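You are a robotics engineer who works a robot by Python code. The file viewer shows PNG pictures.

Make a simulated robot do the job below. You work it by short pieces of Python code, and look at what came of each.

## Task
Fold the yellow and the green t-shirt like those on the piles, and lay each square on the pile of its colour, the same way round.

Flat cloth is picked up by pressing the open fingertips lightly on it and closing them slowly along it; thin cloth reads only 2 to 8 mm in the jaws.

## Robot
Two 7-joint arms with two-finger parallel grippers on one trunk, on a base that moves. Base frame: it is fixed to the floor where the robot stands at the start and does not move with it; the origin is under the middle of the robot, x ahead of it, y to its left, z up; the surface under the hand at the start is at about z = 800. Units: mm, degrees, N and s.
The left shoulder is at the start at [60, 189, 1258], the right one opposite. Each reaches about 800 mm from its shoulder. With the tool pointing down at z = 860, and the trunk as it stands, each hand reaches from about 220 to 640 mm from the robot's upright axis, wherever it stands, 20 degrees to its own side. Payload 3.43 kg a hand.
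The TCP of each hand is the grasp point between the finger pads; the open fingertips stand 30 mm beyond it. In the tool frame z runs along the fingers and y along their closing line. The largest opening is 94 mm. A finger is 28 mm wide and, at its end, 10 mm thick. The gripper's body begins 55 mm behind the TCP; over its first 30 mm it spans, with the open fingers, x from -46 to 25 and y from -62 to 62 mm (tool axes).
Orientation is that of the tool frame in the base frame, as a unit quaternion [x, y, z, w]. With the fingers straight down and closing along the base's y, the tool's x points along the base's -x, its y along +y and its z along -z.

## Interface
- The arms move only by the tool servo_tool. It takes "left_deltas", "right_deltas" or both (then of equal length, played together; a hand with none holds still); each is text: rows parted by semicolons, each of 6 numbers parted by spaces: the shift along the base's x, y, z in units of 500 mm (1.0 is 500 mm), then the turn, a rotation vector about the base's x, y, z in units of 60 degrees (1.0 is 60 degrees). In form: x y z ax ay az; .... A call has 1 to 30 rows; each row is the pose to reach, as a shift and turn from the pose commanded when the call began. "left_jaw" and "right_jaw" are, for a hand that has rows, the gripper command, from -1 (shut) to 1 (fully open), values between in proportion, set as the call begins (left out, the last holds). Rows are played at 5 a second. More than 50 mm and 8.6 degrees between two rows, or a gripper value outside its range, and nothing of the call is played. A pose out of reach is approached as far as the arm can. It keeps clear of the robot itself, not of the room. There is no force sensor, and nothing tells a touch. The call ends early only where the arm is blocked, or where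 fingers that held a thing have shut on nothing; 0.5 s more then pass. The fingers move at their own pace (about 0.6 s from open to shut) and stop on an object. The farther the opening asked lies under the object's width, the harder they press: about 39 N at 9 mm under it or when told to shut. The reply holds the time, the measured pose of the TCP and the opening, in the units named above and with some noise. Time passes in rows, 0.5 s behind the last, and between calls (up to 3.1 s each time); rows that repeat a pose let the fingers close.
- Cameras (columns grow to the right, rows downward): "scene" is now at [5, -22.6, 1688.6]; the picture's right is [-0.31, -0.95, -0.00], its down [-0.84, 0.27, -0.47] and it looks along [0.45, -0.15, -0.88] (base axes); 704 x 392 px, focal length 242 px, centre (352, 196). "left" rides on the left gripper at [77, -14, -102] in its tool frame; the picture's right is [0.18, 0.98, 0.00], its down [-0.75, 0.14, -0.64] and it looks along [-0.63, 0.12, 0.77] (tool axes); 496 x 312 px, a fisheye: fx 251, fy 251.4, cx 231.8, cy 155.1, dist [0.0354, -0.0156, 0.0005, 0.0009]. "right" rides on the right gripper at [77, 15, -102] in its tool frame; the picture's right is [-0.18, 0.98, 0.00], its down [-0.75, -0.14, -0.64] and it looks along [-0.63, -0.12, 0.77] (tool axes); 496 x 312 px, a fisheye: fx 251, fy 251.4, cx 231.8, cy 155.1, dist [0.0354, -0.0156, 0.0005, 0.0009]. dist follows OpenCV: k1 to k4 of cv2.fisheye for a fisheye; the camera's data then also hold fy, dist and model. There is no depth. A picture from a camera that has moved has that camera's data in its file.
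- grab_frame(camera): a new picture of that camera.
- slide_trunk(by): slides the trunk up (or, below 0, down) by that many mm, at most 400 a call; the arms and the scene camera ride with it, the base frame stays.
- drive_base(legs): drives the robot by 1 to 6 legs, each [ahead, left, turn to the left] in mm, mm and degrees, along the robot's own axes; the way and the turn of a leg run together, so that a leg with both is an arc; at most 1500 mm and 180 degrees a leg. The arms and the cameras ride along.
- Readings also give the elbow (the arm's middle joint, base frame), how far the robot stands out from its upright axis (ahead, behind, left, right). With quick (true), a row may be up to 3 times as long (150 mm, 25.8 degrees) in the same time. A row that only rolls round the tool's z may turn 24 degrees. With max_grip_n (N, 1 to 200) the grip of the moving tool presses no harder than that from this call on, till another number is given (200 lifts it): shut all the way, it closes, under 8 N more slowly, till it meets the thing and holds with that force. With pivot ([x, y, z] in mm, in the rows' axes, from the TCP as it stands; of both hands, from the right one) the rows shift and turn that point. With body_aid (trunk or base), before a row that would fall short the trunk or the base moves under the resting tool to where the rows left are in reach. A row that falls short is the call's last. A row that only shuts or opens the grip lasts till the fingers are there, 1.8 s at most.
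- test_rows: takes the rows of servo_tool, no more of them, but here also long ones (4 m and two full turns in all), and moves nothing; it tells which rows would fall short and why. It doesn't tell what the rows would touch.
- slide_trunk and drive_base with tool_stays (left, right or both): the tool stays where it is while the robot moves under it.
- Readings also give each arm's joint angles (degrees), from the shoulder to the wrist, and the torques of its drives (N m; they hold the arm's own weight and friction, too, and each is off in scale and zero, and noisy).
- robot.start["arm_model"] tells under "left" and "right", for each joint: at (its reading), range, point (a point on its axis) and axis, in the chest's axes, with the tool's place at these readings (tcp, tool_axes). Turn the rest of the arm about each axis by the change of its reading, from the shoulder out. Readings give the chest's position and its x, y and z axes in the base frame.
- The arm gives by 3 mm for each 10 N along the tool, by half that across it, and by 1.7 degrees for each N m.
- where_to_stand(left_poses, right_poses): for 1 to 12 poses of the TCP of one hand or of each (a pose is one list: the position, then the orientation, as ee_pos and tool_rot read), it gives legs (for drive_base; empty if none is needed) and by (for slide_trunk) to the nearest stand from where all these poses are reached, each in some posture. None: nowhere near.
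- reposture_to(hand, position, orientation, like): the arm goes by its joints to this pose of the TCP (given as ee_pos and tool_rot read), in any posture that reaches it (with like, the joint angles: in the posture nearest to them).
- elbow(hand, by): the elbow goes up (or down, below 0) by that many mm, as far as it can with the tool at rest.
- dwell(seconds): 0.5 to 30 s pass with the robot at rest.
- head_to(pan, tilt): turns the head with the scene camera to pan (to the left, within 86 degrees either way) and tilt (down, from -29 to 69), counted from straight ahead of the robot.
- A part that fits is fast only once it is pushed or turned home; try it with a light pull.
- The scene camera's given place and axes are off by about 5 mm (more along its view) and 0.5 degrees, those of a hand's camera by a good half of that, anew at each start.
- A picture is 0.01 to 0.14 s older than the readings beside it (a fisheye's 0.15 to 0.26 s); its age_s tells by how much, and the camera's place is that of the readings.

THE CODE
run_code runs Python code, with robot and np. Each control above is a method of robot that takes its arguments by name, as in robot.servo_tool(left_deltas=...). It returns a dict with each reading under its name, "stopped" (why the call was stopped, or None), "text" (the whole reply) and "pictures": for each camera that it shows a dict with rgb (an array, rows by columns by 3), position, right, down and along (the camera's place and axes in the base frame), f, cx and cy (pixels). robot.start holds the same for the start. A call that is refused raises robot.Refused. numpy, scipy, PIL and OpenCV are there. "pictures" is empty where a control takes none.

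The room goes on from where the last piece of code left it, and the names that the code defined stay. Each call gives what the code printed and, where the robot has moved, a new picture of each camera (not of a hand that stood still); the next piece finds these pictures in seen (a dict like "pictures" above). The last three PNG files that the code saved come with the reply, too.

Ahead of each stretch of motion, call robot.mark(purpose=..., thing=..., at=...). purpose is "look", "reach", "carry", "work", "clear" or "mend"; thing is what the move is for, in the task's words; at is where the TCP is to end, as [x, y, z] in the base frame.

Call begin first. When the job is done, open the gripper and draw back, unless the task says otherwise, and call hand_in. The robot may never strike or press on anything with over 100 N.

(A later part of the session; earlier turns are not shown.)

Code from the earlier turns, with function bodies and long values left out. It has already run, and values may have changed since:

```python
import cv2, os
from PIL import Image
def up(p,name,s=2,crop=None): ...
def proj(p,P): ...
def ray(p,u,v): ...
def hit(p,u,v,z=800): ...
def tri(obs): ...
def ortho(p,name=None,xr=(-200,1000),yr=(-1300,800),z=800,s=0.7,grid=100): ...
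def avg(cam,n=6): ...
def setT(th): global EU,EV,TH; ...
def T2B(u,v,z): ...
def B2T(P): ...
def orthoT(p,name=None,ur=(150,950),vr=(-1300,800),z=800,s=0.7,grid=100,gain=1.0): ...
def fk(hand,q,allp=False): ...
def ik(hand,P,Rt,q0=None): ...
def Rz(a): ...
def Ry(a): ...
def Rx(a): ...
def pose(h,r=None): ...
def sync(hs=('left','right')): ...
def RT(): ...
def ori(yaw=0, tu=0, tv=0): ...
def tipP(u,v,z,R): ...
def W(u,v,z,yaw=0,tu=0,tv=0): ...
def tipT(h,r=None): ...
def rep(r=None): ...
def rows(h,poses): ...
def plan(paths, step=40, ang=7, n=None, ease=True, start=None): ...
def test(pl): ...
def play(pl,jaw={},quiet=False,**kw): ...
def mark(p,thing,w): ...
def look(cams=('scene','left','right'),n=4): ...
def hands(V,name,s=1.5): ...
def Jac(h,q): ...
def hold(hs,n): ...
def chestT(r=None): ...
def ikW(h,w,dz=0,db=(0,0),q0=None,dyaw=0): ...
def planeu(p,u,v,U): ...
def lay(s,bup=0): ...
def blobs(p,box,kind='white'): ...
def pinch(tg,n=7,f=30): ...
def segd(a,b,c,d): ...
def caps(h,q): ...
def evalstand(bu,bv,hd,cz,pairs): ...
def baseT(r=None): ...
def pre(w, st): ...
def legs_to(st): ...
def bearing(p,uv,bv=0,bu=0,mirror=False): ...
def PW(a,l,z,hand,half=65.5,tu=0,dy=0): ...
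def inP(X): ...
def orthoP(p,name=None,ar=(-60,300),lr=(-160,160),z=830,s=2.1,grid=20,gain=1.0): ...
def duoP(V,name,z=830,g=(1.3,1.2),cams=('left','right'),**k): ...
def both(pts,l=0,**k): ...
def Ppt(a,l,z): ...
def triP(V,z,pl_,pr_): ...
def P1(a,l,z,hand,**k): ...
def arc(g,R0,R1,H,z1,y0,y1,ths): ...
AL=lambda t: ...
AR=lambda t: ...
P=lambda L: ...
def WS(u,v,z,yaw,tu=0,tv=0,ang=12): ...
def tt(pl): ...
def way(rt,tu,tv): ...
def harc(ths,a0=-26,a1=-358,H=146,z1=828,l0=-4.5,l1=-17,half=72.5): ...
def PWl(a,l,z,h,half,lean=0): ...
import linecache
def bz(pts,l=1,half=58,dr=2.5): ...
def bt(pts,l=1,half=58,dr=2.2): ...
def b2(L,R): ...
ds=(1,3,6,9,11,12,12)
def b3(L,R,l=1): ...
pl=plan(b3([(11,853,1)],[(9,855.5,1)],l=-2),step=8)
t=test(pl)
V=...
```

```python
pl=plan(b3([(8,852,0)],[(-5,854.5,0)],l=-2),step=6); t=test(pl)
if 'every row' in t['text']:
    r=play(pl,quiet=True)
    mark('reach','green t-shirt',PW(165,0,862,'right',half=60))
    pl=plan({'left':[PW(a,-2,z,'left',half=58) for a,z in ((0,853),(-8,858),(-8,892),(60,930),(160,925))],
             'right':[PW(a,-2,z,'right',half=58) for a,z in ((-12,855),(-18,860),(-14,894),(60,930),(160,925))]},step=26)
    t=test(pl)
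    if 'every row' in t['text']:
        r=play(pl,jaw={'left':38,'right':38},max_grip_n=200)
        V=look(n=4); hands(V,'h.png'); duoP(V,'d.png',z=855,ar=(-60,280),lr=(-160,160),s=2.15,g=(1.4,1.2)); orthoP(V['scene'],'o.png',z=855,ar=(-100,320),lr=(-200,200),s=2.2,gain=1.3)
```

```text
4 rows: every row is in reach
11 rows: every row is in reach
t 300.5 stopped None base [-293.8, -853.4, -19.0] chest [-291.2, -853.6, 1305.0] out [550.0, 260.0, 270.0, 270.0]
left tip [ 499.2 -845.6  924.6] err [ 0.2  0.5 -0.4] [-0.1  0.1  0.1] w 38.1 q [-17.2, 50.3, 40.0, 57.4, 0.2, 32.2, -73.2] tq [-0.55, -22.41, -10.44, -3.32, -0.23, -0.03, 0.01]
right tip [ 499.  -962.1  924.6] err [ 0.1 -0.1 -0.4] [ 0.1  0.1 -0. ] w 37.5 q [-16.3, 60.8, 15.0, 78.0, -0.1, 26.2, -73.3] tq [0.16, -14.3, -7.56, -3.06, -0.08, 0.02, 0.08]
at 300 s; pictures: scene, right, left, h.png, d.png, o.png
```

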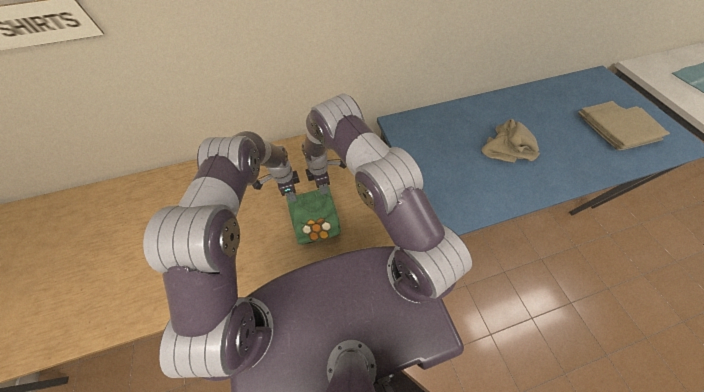

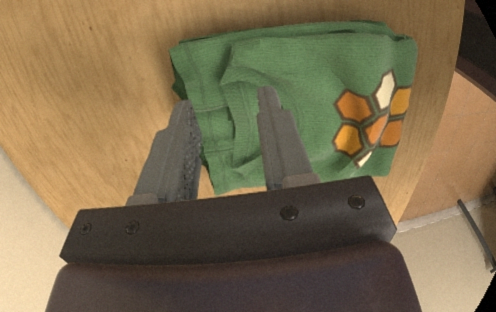

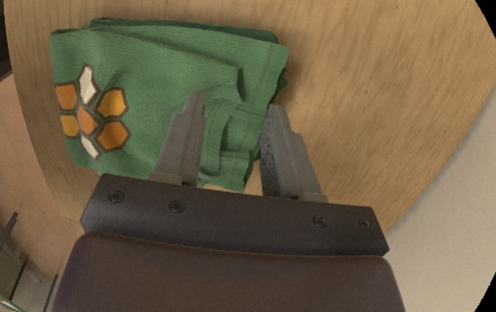

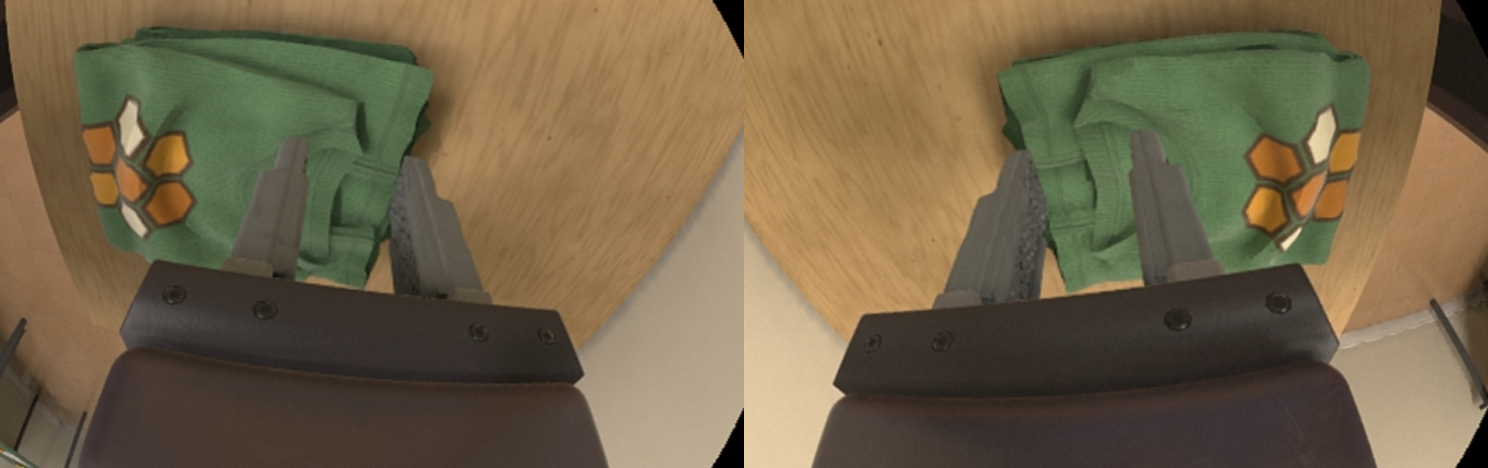

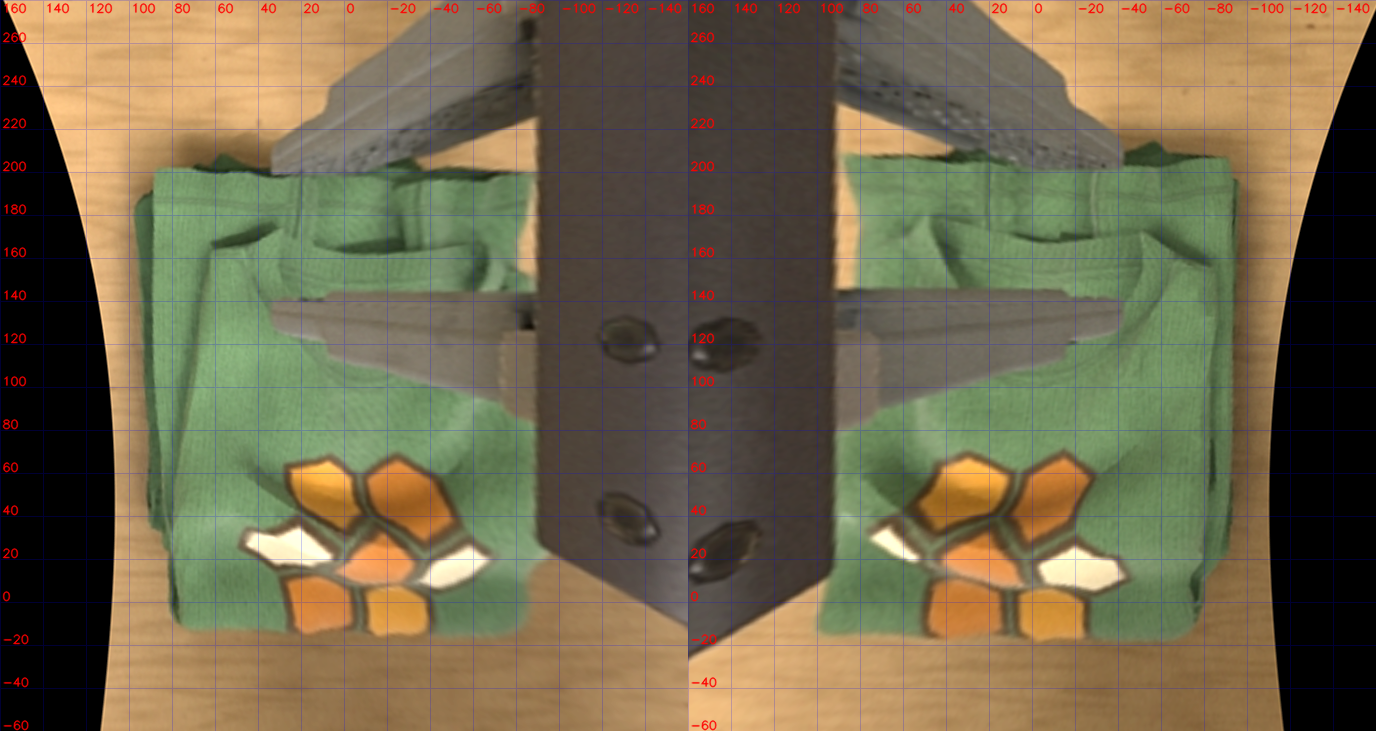

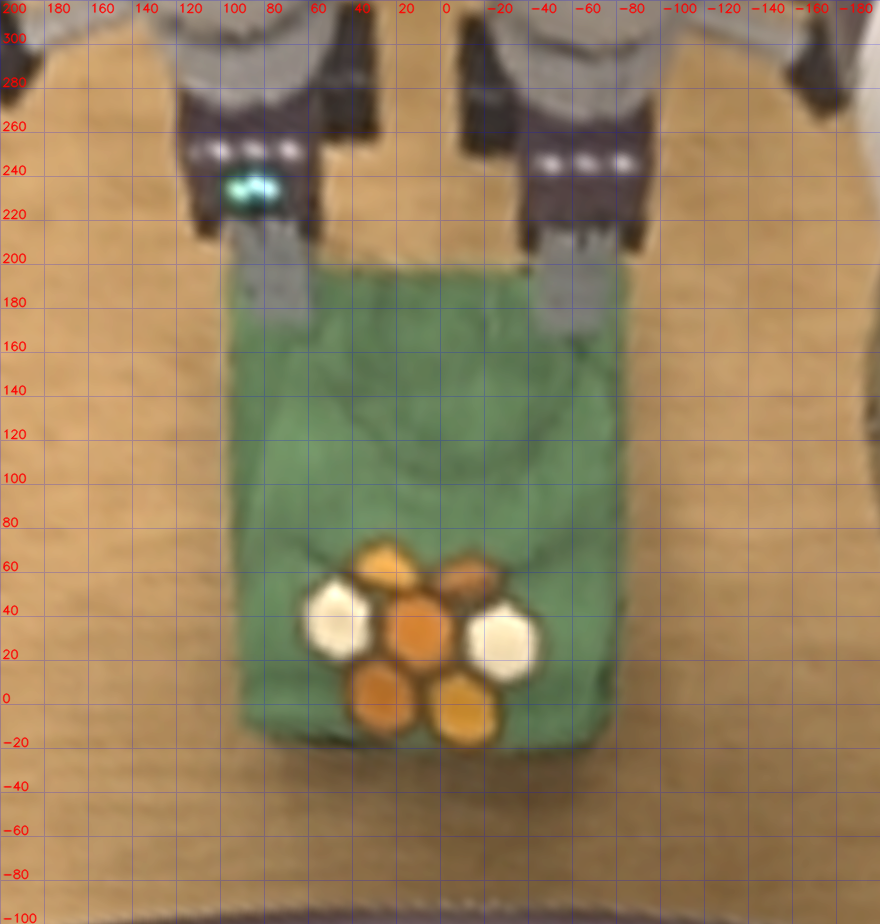

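```python
print('tipL',triP(V,855,(175,29),(178,47)),'tipR',triP(V,855,(168,-66),(172,-51)),'hemL',triP(V,855,(202,88),(208,87)),'hemR',triP(V,855,(200,-88),(207,-91)))
pl=plan({'left':[P1(158,55,885,'left'),P1(158,55,852.5,'left')],'right':[P1(153,-66,887,'right'),P1(152,-66,855,'right')]},step=18)
t=test(pl)
if 'every row' in t['text']:
    r=play(pl)
    V=look(['left','right'],n=3); duoP(V,'d0.png',z=852,ar=(60,260),lr=(-120,120),s=2.9,g=(1.4,1.2)); hands(V,'h.png')
```

```text
tipL (array([174.6,  35.4, 867.5]), array([1.4, 1.4])) tipR (array([168.7, -55.6, 865.7]), array([1.9, 1.9])) hemL (array([205.4,  87.5, 853.7]), array([2.9, 2.9])) hemR (array([203.9, -90.8, 853.5]), array([3.4, 3.4]))
6 rows: every row is in reach
t 302.1 stopped None base [-293.8, -853.4, -19.0] chest [-291.6, -853.5, 1305.1] out [550.0, 260.0, 270.0, 270.0]
left tip [ 496.5 -845.9  852.6] err [-0.5  1.1  0.1] [-0.1  0.1  0.1] w 38.1 q [-17.3, 64.0, 37.8, 49.1, 0.2, 28.9, -73.0] tq [-0.81, -21.8, -9.92, -3.6, -0.08, -0.09, 0.01]
right tip [ 491.1 -967.3  855.2] err [0.1 0.7 0.2] [ 0.  0. -0.] w 37.5 q [-15.9, 71.0, 16.2, 71.1, -0.2, 21.6, -73.6] tq [0.48, -14.24, -7.11, -2.45, 0.0, 0.0, 0.0]
at 302 s; pictures: scene, right, left, d0.png, h.png
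```

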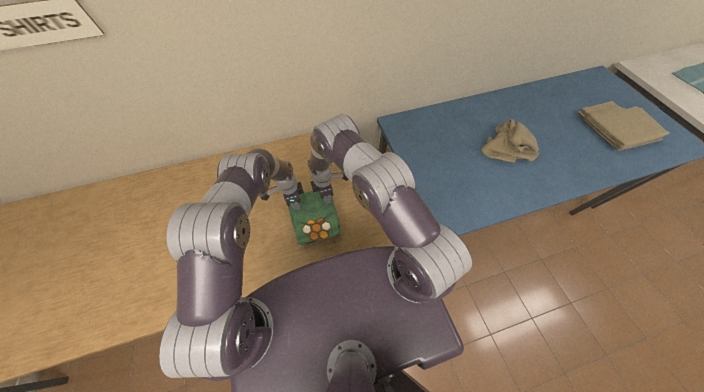

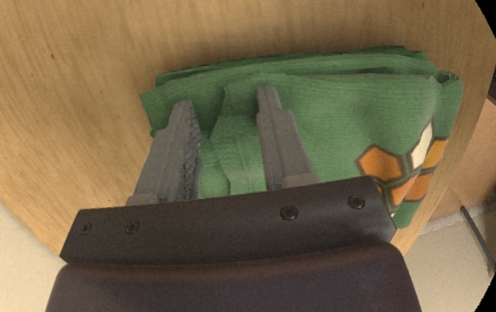

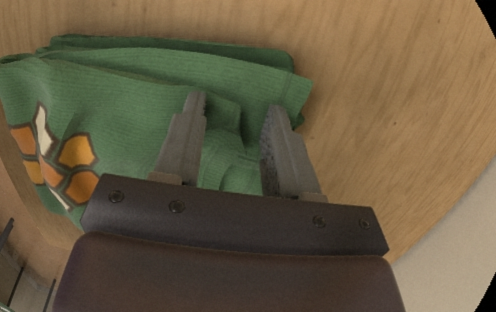

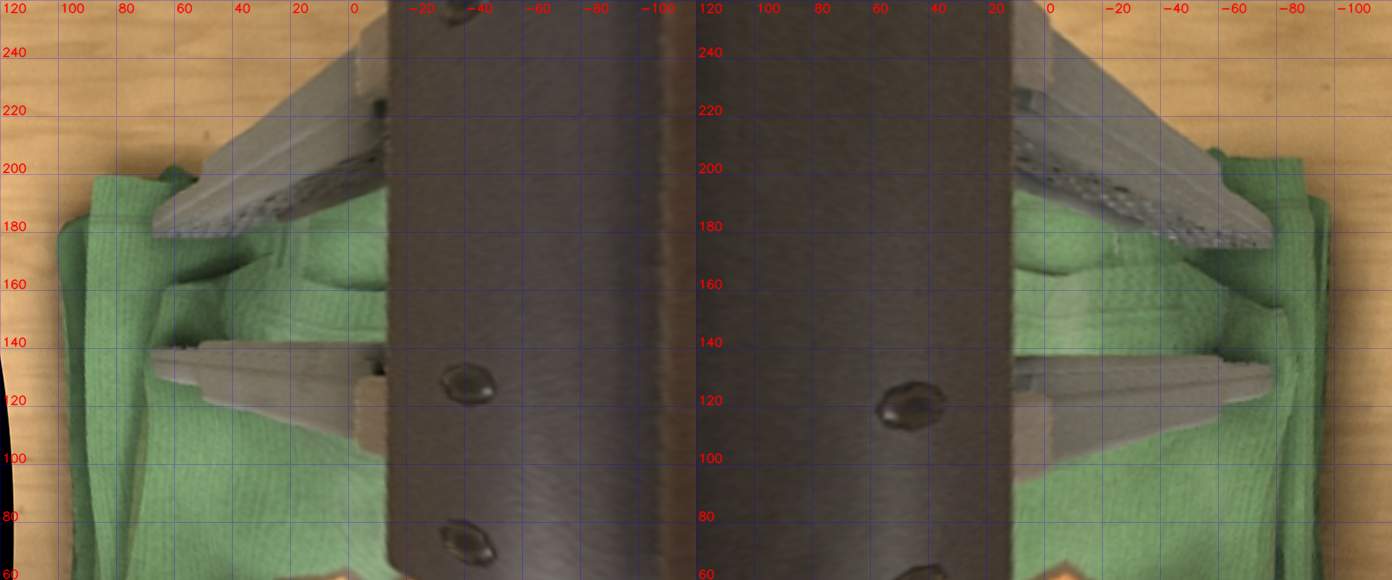

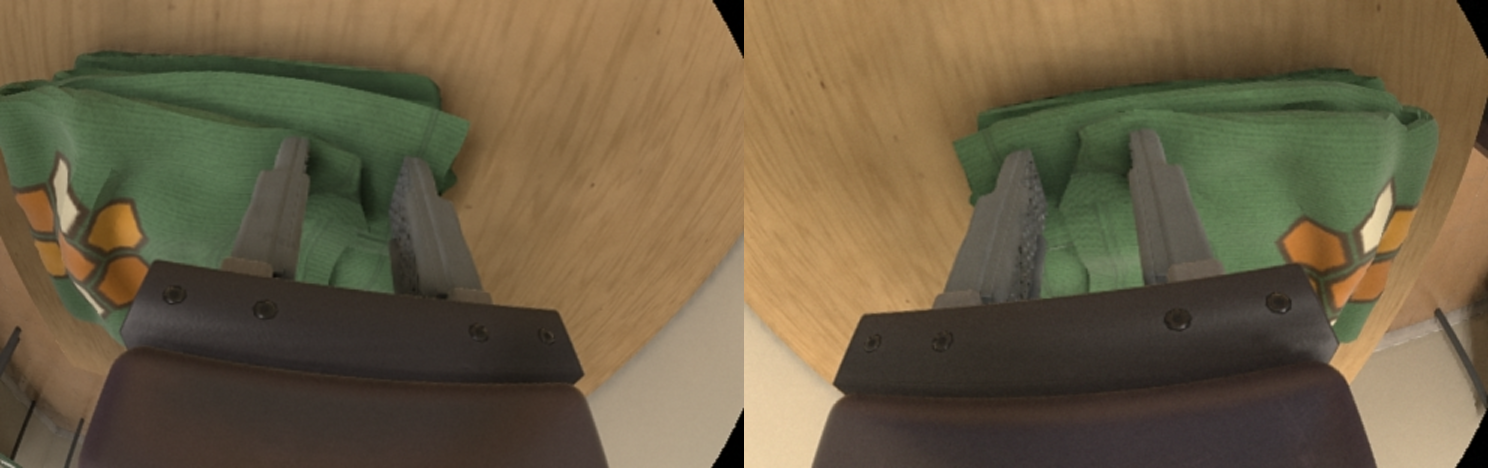

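```python
pl={'left':[P1(158+d,55,854,'left') for d in (0,1,2,3,4,4,4)],'right':[P1(152+d,-66,856,'right') for d in (0,1,2,3,4,4,4)]}
r=play(pl,jaw={'left':0,'right':0},max_grip_n=20)
mark('mend','green t-shirt',P1(188,61,864,'left'))
pl=plan({'left':[P1(165,56,870,'left'),P1(174,59,874,'left')],'right':[P1(159,-65,872,'right'),P1(170,-64,876,'right')]},step=9)
t=test(pl)
if 'every row' in t['text']:
    r=play(pl)
    V=look(n=4); hands(V,'h.png'); duoP(V,'d.png',z=855,ar=(-60,280),lr=(-160,160),s=2.15,g=(1.4,1.2)); orthoP(V['scene'],'o.png',z=855,ar=(-100,320),lr=(-200,200),s=2.2,gain=1.3)
```

```text
t 303.7 stopped None base [-293.8, -853.4, -19.0] chest [-291.5, -853.4, 1305.1] out [550.0, 260.0, 270.0, 270.0]
left tip [ 500.9 -846.2  854. ] err [-0.1  0.9  0. ] [-0.2 -0.  -0. ] w 1.9 q [-17.2, 64.5, 37.1, 48.5, 0.3, 29.8, -73.4] tq [-0.08, -22.93, -9.73, -3.23, -0.01, -0.07, -0.04]
right tip [ 494.7 -967.6  855.9] err [-0.2  0.5 -0.1] [-0.1  0.2 -0. ] w 2.4 q [-15.7, 71.5, 15.7, 70.2, -0.2, 22.6, -73.7] tq [0.7, -14.1, -7.25, -2.72, 0.02, 0.07, 0.02]
5 rows: every row is in reach
t 305.1 stopped None base [-293.8, -853.4, -19.0] chest [-291.2, -853.6, 1305.0] out [560.0, 260.0, 270.0, 270.0]
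left tip [ 513.5 -842.   874.2] err [0.6 1.1 0.2] [-0.2  0.1 -0. ] w 1.9 q [-16.2, 62.7, 35.9, 48.9, 0.4, 32.4, -74.4] tq [-0.42, -23.38, -10.21, -3.51, -0.17, -0.01, 0.01]
right tip [ 509.  -965.3  875.6] err [ 0.2  0.8 -0.4] [-0.1  0.3 -0. ] w 2.4 q [-15.5, 70.3, 14.2, 69.3, -0.1, 26.3, -74.1] tq [0.27, -14.81, -7.74, -2.94, -0.04, -0.02, 0.06]
at 305 s; pictures: scene, right, left, h.png, d.png, o.png
```

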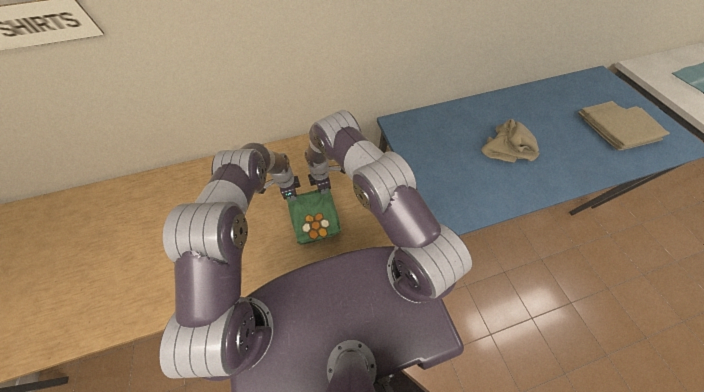

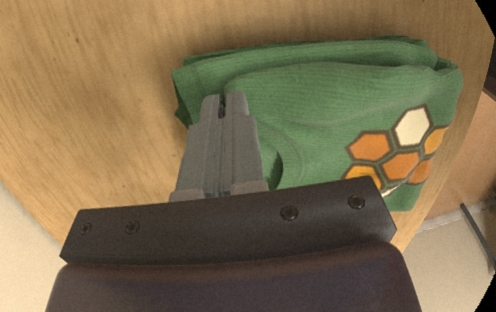

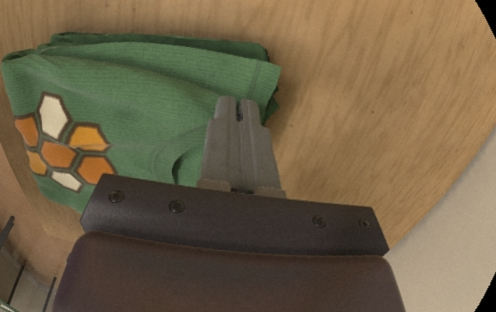

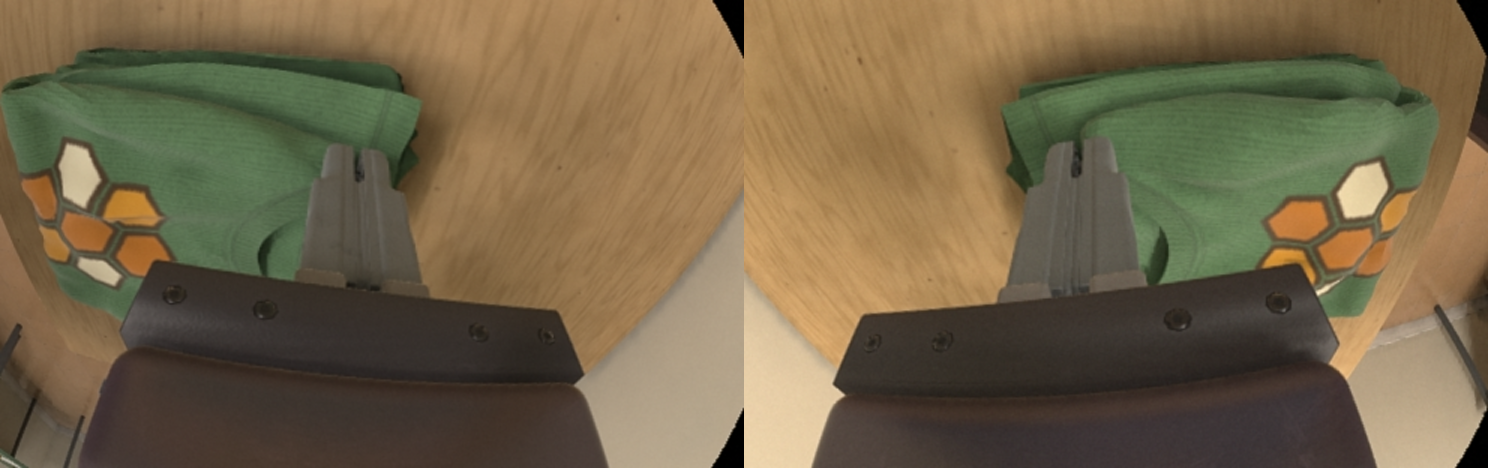

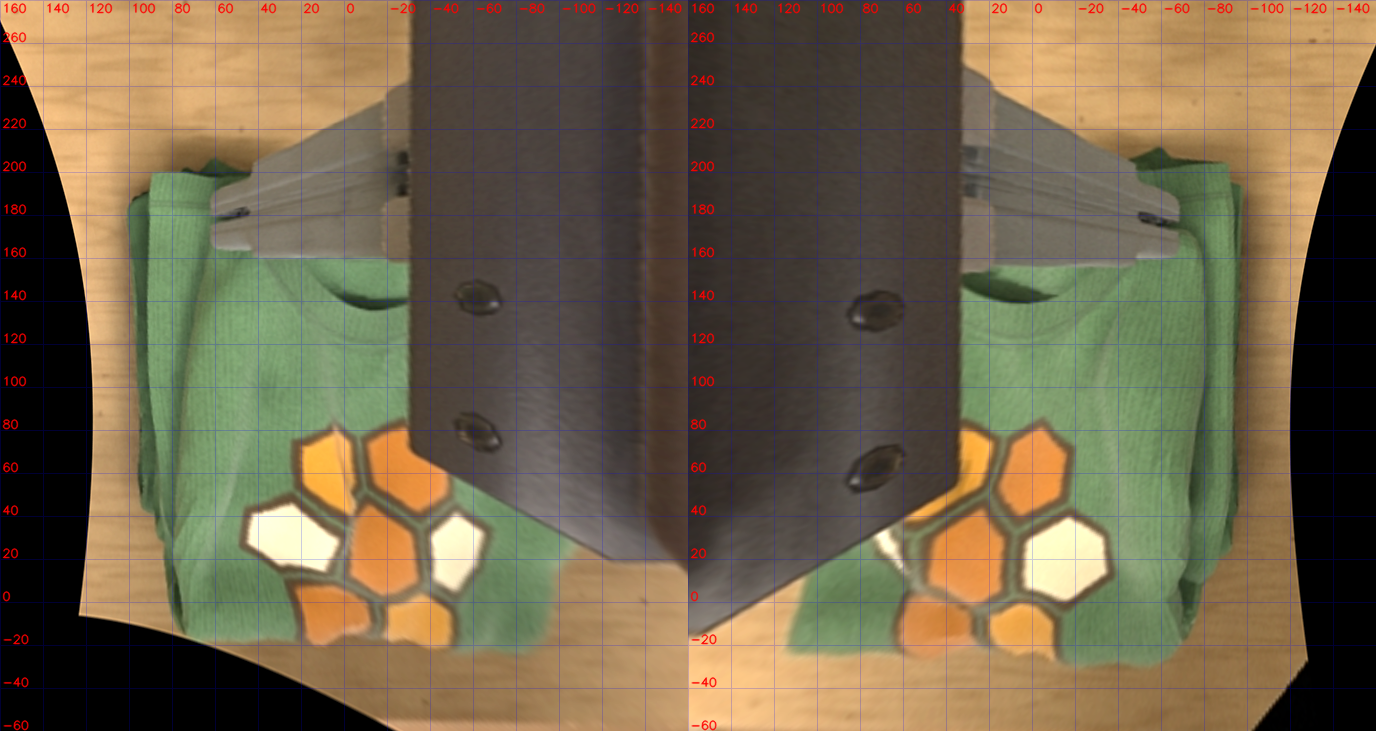

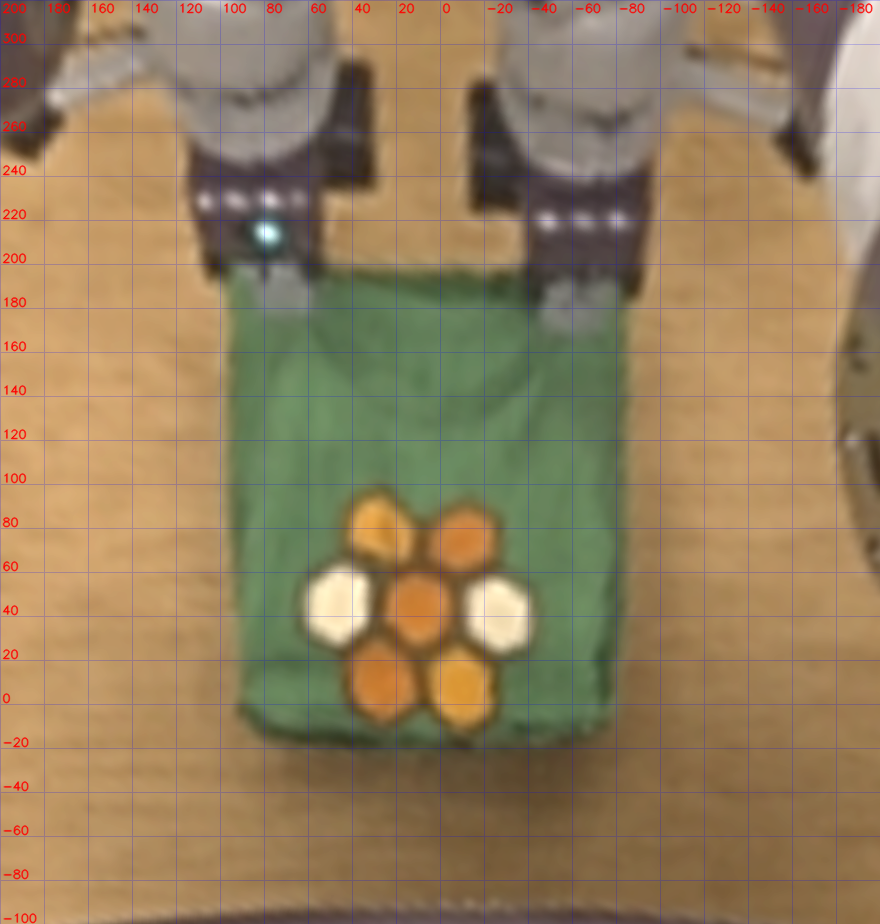

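```python
pl=plan({'left':[P1(187,61,872,'left'),P1(197,62,862,'left')],'right':[P1(184,-64,874,'right'),P1(195,-64,864,'right')]},step=8)
t=test(pl)
if 'every row' in t['text']:
    r=play(pl)
    V=look(n=3); duoP(V,'d0.png',z=855,ar=(-60,280),lr=(-160,160),s=2.15,g=(1.4,1.2)); orthoP(V['scene'],'o0.png',z=855,ar=(-100,320),lr=(-200,200),s=2.2,gain=1.3)
```

```text
6 rows: every row is in reach
t 310.2 stopped None base [-293.8, -853.4, -19.0] chest [-291.2, -853.6, 1305.1] out [590.0, 260.0, 270.0, 270.0]
left tip [ 535.6 -839.9  861.7] err [-0.3  0.2 -0.3] [-0.2  0.1 -0.1] w 1.9 q [-15.2, 70.4, 30.6, 42.3, 0.4, 36.6, -75.4] tq [-0.45, -24.4, -10.41, -3.82, -0.12, -0.1, -0.01]
right tip [ 533.6 -965.3  863.7] err [-0.3  0.7 -0.3] [-0.1  0.3 -0. ] w 2.4 q [-14.7, 77.0, 10.6, 61.0, -0.1, 31.5, -74.9] tq [0.46, -15.35, -7.98, -3.46, -0.01, -0.03, 0.03]
at 310 s; pictures: scene, right, left, d0.png, o0.png
```

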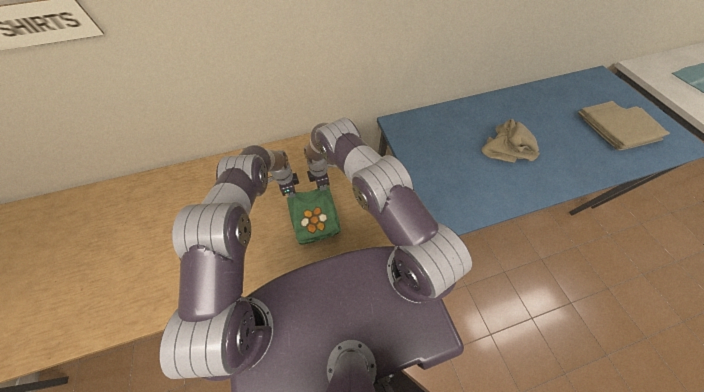

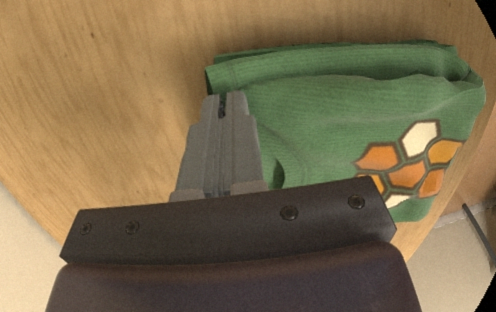

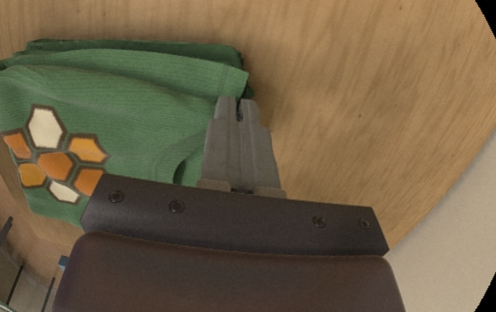

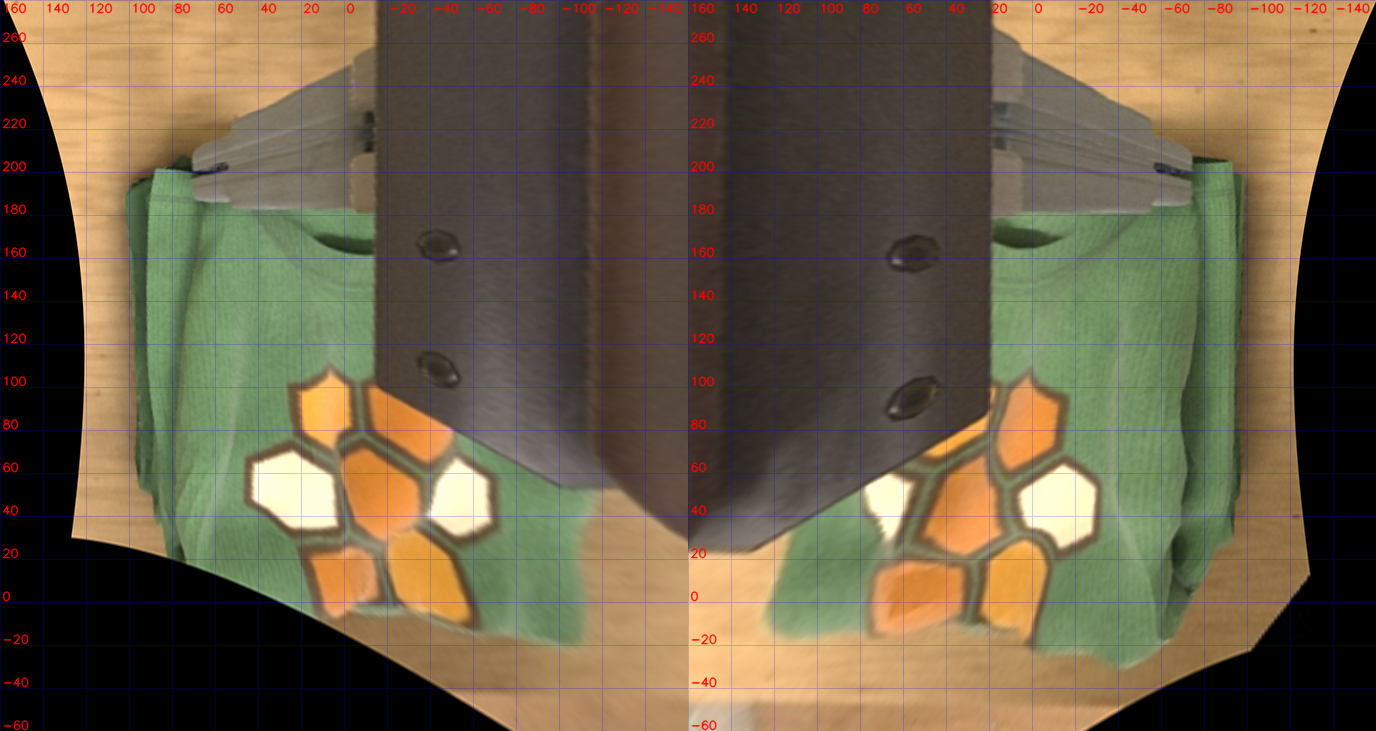

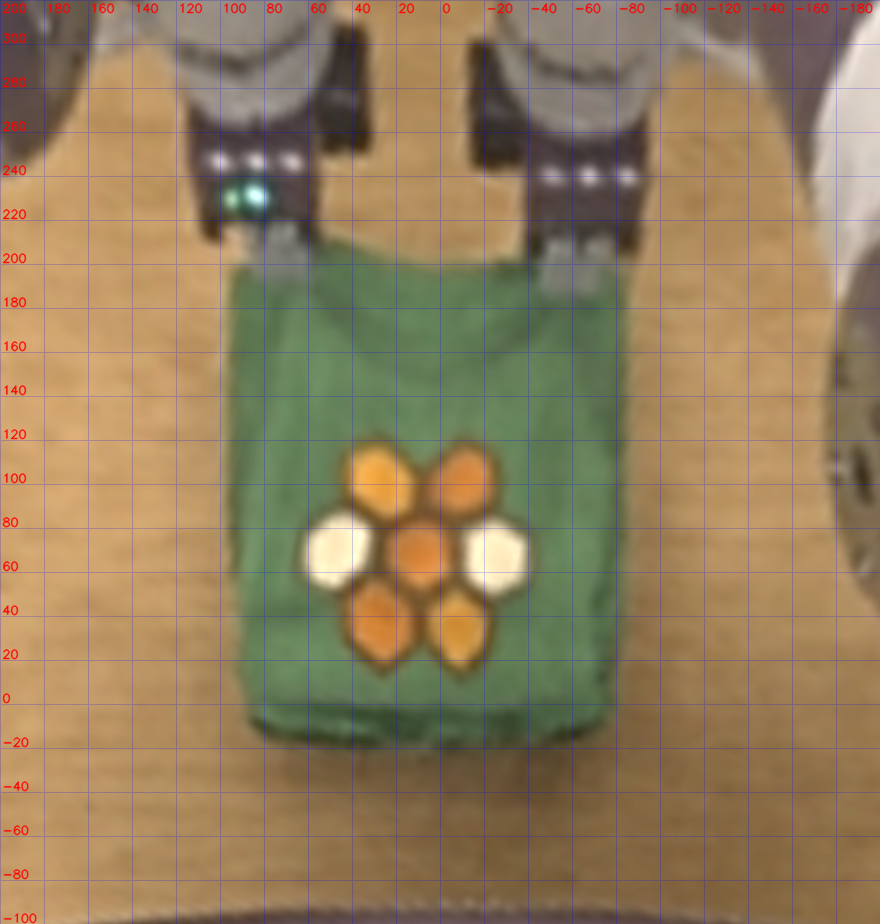

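```python
mark('clear','green t-shirt',PW(170,0,990,'left',half=120))
pl=plan({'left':[P1(212,62,863,'left'),P1(228,62,864,'left'),P1(236,66,890,'left')],'right':[P1(210,-64,865,'right'),P1(226,-64,866,'right'),P1(234,-68,892,'right')]},step=11)
t=test(pl)
if 'every row' in t['text']:
    pl2=plan({'left':[P1(200,95,950,'left'),P1(125,125,985,'left')],'right':[P1(200,-95,950,'right'),P1(125,-125,985,'right')]},step=30,start={h:pl[h][-1] for h in pl})
    pl={h:pl[h][:-1]+pl2[h] for h in pl}; t=test(pl)
    if 'every row' in t['text']:
        r=play(pl,jaw={'left':34,'right':34},max_grip_n=200)
        V=look(n=6); hands(V,'h.png'); duoP(V,'d.png',z=858,ar=(-60,280),lr=(-160,160),s=2.15,g=(1.4,1.2)); orthoP(V['scene'],'o.png',z=858,ar=(-100,320),lr=(-200,200),s=2.2,gain=1.3)
```

```text
7 rows: every row is in reach
13 rows: every row is in reach
t 313.3 stopped None base [-293.8, -853.4, -19.0] chest [-291.7, -853.4, 1305.2] out [510.0, 260.0, 260.0, 260.0]
left tip [ 463.9 -775.9  984.6] err [-0.1  1.2 -0.4] [-0.2  0.1 -0. ] w 34.0 q [-9.1, 31.6, 45.5, 74.4, 0.5, 28.4, -81.6] tq [-0.37, -19.04, -10.62, -3.34, -0.21, 0.17, 0.0]
right tip [  464.3 -1026.7   984.7] err [ 0.2  0.4 -0.3] [-0.2 -0.  -0. ] w 34.3 q [-8.9, 43.9, 20.3, 93.4, -0.4, 22.3, -80.4] tq [0.06, -11.74, -7.48, -2.95, -0.08, 0.14, 0.06]
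at 313 s; pictures: scene, right, left, h.png, d.png, o.png
```

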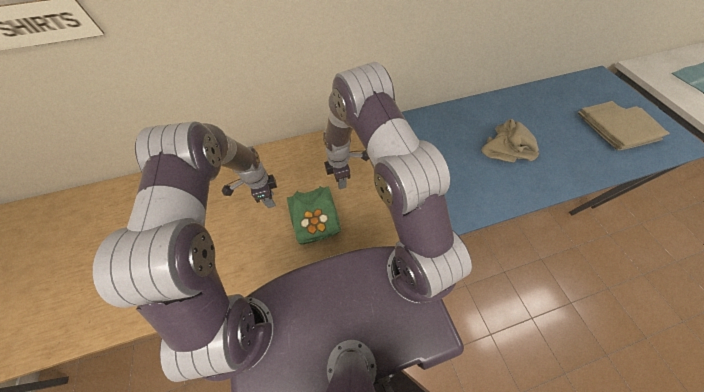

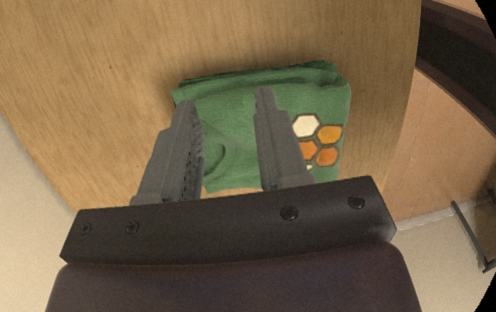

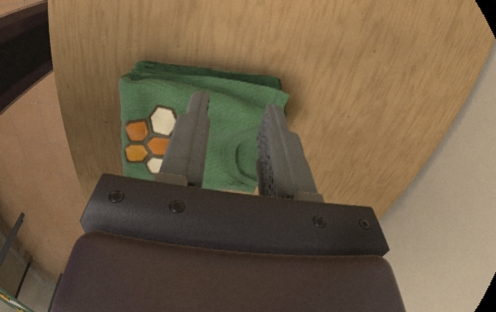

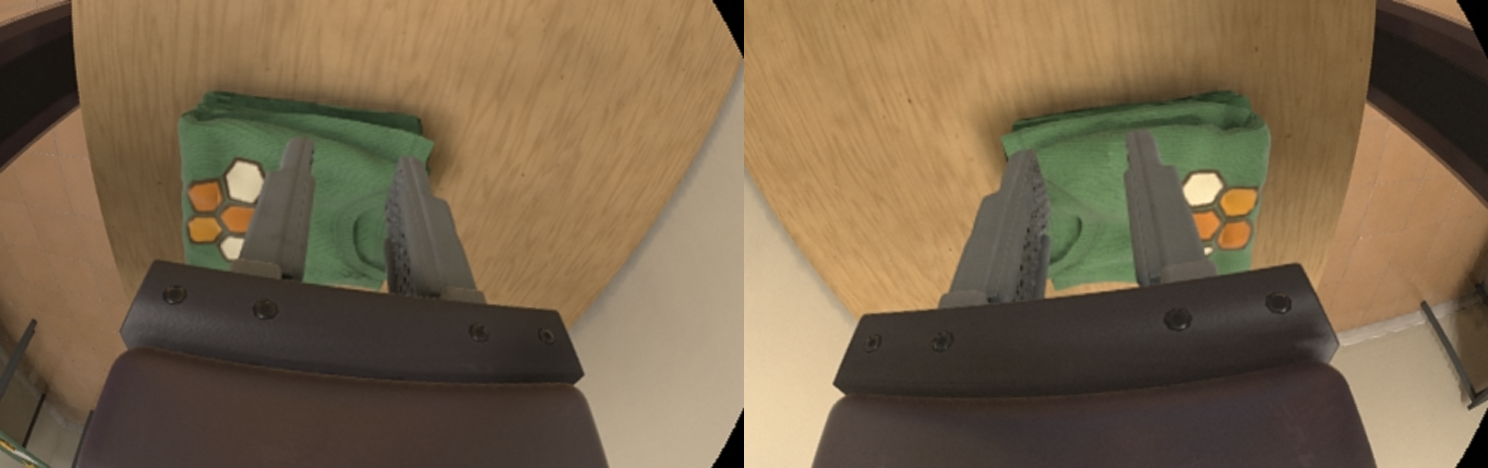

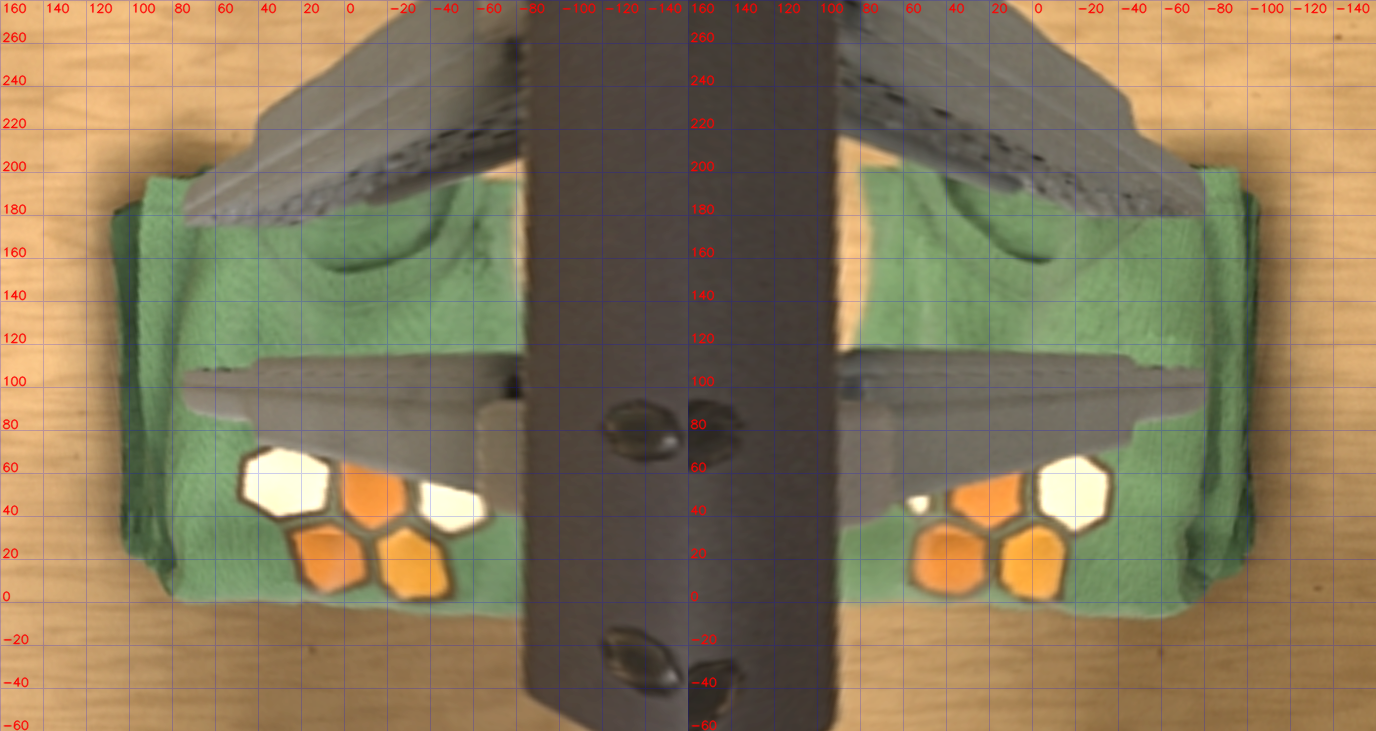

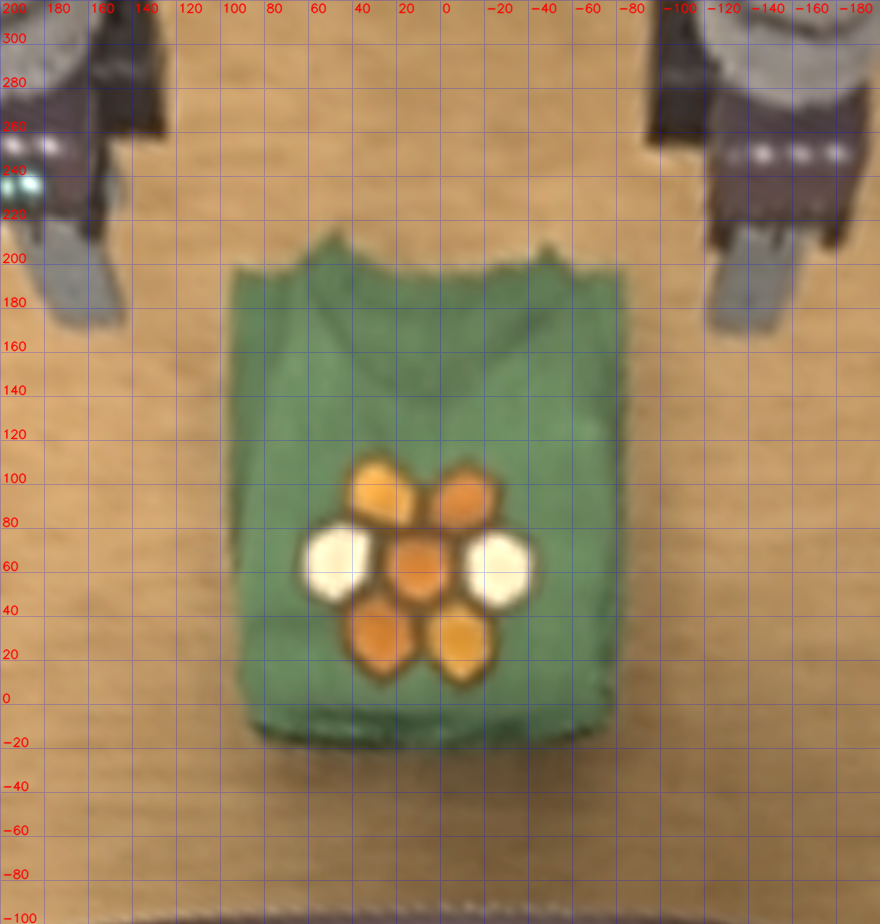

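```python
for nm,a,b in (('low L',(20,7),(20,38)),('low R',(16,-31),(17,0)),('white R',(45,-49),(51,-19)),('neck',(154,-4),(159,-2)),('hemL',(197,92),(203,80)),('hemR',(196,-82),(202,-96))):
    print(nm,triP(V,858,a,b))
a=cv2.resize(V['left']['rgb'][40:200,100:310],None,fx=3.5,fy=3.5,interpolation=cv2.INTER_CUBIC)
b=cv2.resize(V['right']['rgb'][40:200,155:365],None,fx=3.5,fy=3.5,interpolation=cv2.INTER_CUBIC)
Image.fromarray(np.clip(np.hstack([a*1.6,b*1.3]),0,255).astype(np.uint8)).save('z.png')
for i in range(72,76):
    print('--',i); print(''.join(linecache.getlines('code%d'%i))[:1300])
```

```text
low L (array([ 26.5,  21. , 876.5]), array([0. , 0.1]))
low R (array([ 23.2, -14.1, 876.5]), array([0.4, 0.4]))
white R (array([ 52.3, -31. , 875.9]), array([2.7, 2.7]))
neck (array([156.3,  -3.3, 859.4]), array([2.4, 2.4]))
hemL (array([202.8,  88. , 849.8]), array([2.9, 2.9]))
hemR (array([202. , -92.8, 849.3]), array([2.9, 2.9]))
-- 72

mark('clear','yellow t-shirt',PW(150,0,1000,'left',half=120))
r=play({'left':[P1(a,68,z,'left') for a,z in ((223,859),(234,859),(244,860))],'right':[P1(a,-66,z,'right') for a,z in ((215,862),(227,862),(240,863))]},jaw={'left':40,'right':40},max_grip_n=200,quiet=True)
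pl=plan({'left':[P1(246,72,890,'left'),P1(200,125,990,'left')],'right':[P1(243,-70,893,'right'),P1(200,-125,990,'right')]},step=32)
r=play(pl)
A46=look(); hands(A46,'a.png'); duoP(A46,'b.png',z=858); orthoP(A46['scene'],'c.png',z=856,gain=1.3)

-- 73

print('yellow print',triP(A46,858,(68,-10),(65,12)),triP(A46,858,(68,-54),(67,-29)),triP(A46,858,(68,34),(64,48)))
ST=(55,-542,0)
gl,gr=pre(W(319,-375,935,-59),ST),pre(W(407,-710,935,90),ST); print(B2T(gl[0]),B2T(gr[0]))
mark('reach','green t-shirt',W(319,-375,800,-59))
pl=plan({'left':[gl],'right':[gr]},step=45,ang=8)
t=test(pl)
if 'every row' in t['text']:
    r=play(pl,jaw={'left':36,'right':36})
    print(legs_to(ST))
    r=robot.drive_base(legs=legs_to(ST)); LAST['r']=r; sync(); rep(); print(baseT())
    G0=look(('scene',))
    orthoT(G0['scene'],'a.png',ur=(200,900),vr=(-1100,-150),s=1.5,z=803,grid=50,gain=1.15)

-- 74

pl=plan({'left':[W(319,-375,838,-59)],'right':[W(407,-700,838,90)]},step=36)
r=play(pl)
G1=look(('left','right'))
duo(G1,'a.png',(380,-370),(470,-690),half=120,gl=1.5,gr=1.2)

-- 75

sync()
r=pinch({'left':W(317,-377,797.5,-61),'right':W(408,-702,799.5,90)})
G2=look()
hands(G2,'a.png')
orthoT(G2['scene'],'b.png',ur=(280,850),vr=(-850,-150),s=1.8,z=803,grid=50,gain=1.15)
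at 313 s; pictures: z.png
```

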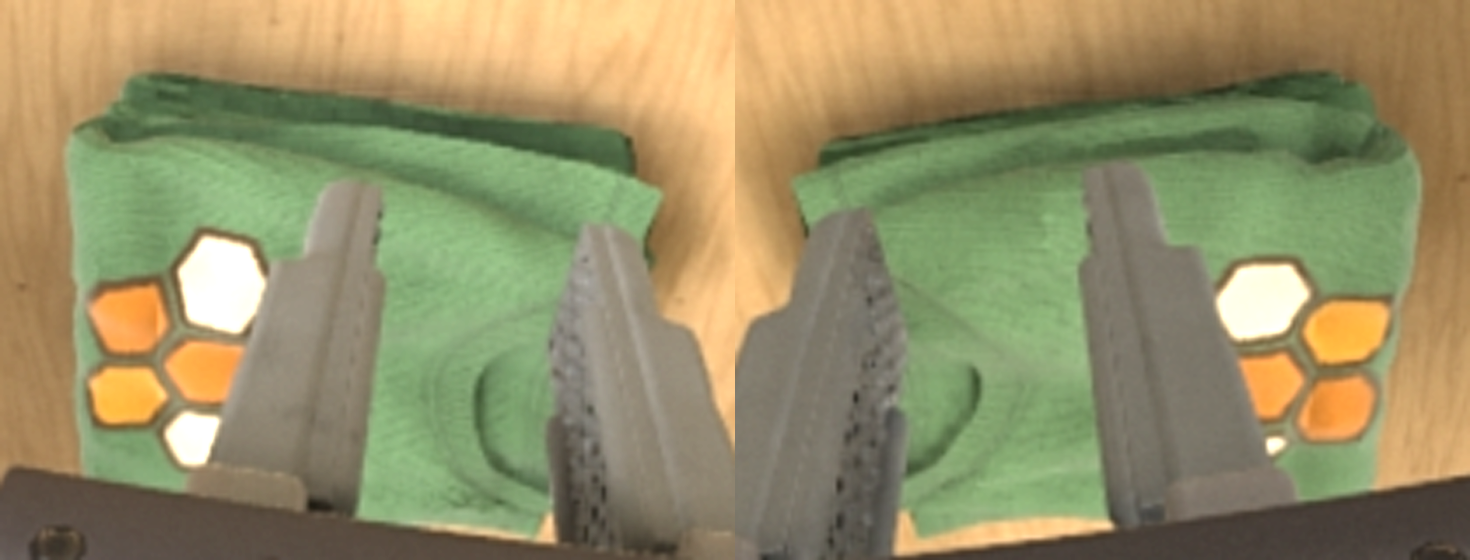

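```python
mark('work','green t-shirt',PW(58,0,851,'right',half=58))
pl=plan(bz([(62,915),(58,885),(58,850)],l=0,half=58,dr=2.5),step=24)
t=test(pl)
if 'every row' in t['text']:
    r=play(pl,jaw={'left':62,'right':62})
    mark('clear','green t-shirt',PW(40,0,1000,'left',half=170))
    pl=plan({'left':[P1(58,58,895,'left'),P1(50,100,960,'left'),P1(30,165,1000,'left')],'right':[P1(58,-58,897,'right'),P1(50,-100,960,'right'),P1(30,-165,1000,'right')]},step=32)
    t=test(pl)
    if 'every row' in t['text']:
        r=play(pl,jaw={'left':80,'right':80})
        V=look(n=6); hands(V,'h.png'); duoP(V,'d.png',z=862,ar=(-60,280),lr=(-160,160),s=2.15,g=(1.4,1.2)); orthoP(V['scene'],'o.png',z=858,ar=(-100,320),lr=(-200,200),s=2.2,gain=1.3)
```

```text
10 rows: every row is in reach
t 315.7 stopped None base [-293.8, -853.4, -19.0] chest [-293.0, -852.8, 1305.4] out [440.0, 260.0, 270.0, 270.0]
left tip [ 396.6 -843.8  850.9] err [-0.4  0.3  0.9] [-0.2  0.1 -0. ] w 62.1 q [-21.5, 49.4, 51.9, 67.0, 0.8, 11.8, -69.6] tq [-0.16, -17.31, -7.02, -1.56, -0.18, 0.01, -0.04]
right tip [ 397.  -959.1  854. ] err [-0.   1.   1.5] [-0.2 -0.  -0. ] w 62.1 q [-21.3, 60.0, 28.1, 86.4, -0.7, 5.4, -67.7] tq [0.49, -10.15, -5.2, -1.27, 0.07, 0.15, -0.01]
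8 rows: every row is in reach
t 317.8 stopped None base [-293.8, -853.4, -19.0] chest [-292.9, -853.0, 1306.0] out [420.0, 260.0, 270.0, 270.0]
left tip [ 368.6 -736.1 1000.5] err [-0.4  1.1  0.5] [-0.3  0.1 -0. ] w 79.9 q [-4.4, 12.3, 57.1, 93.7, 1.1, 16.9, -86.9] tq [-0.76, -13.85, -9.55, -2.46, -0.17, -0.08, -0.02]
right tip [  368.6 -1066.3  1000.3] err [-0.4  0.7  0.3] [ 0.  0. -0.] w 80.2 q [-4.3, 30.0, 27.8, 114.1, -0.2, 8.1, -85.2] tq [-0.01, -9.3, -6.03, -1.72, -0.01, 0.01, 0.01]
at 318 s; pictures: scene, right, left, h.png, d.png, o.png
```

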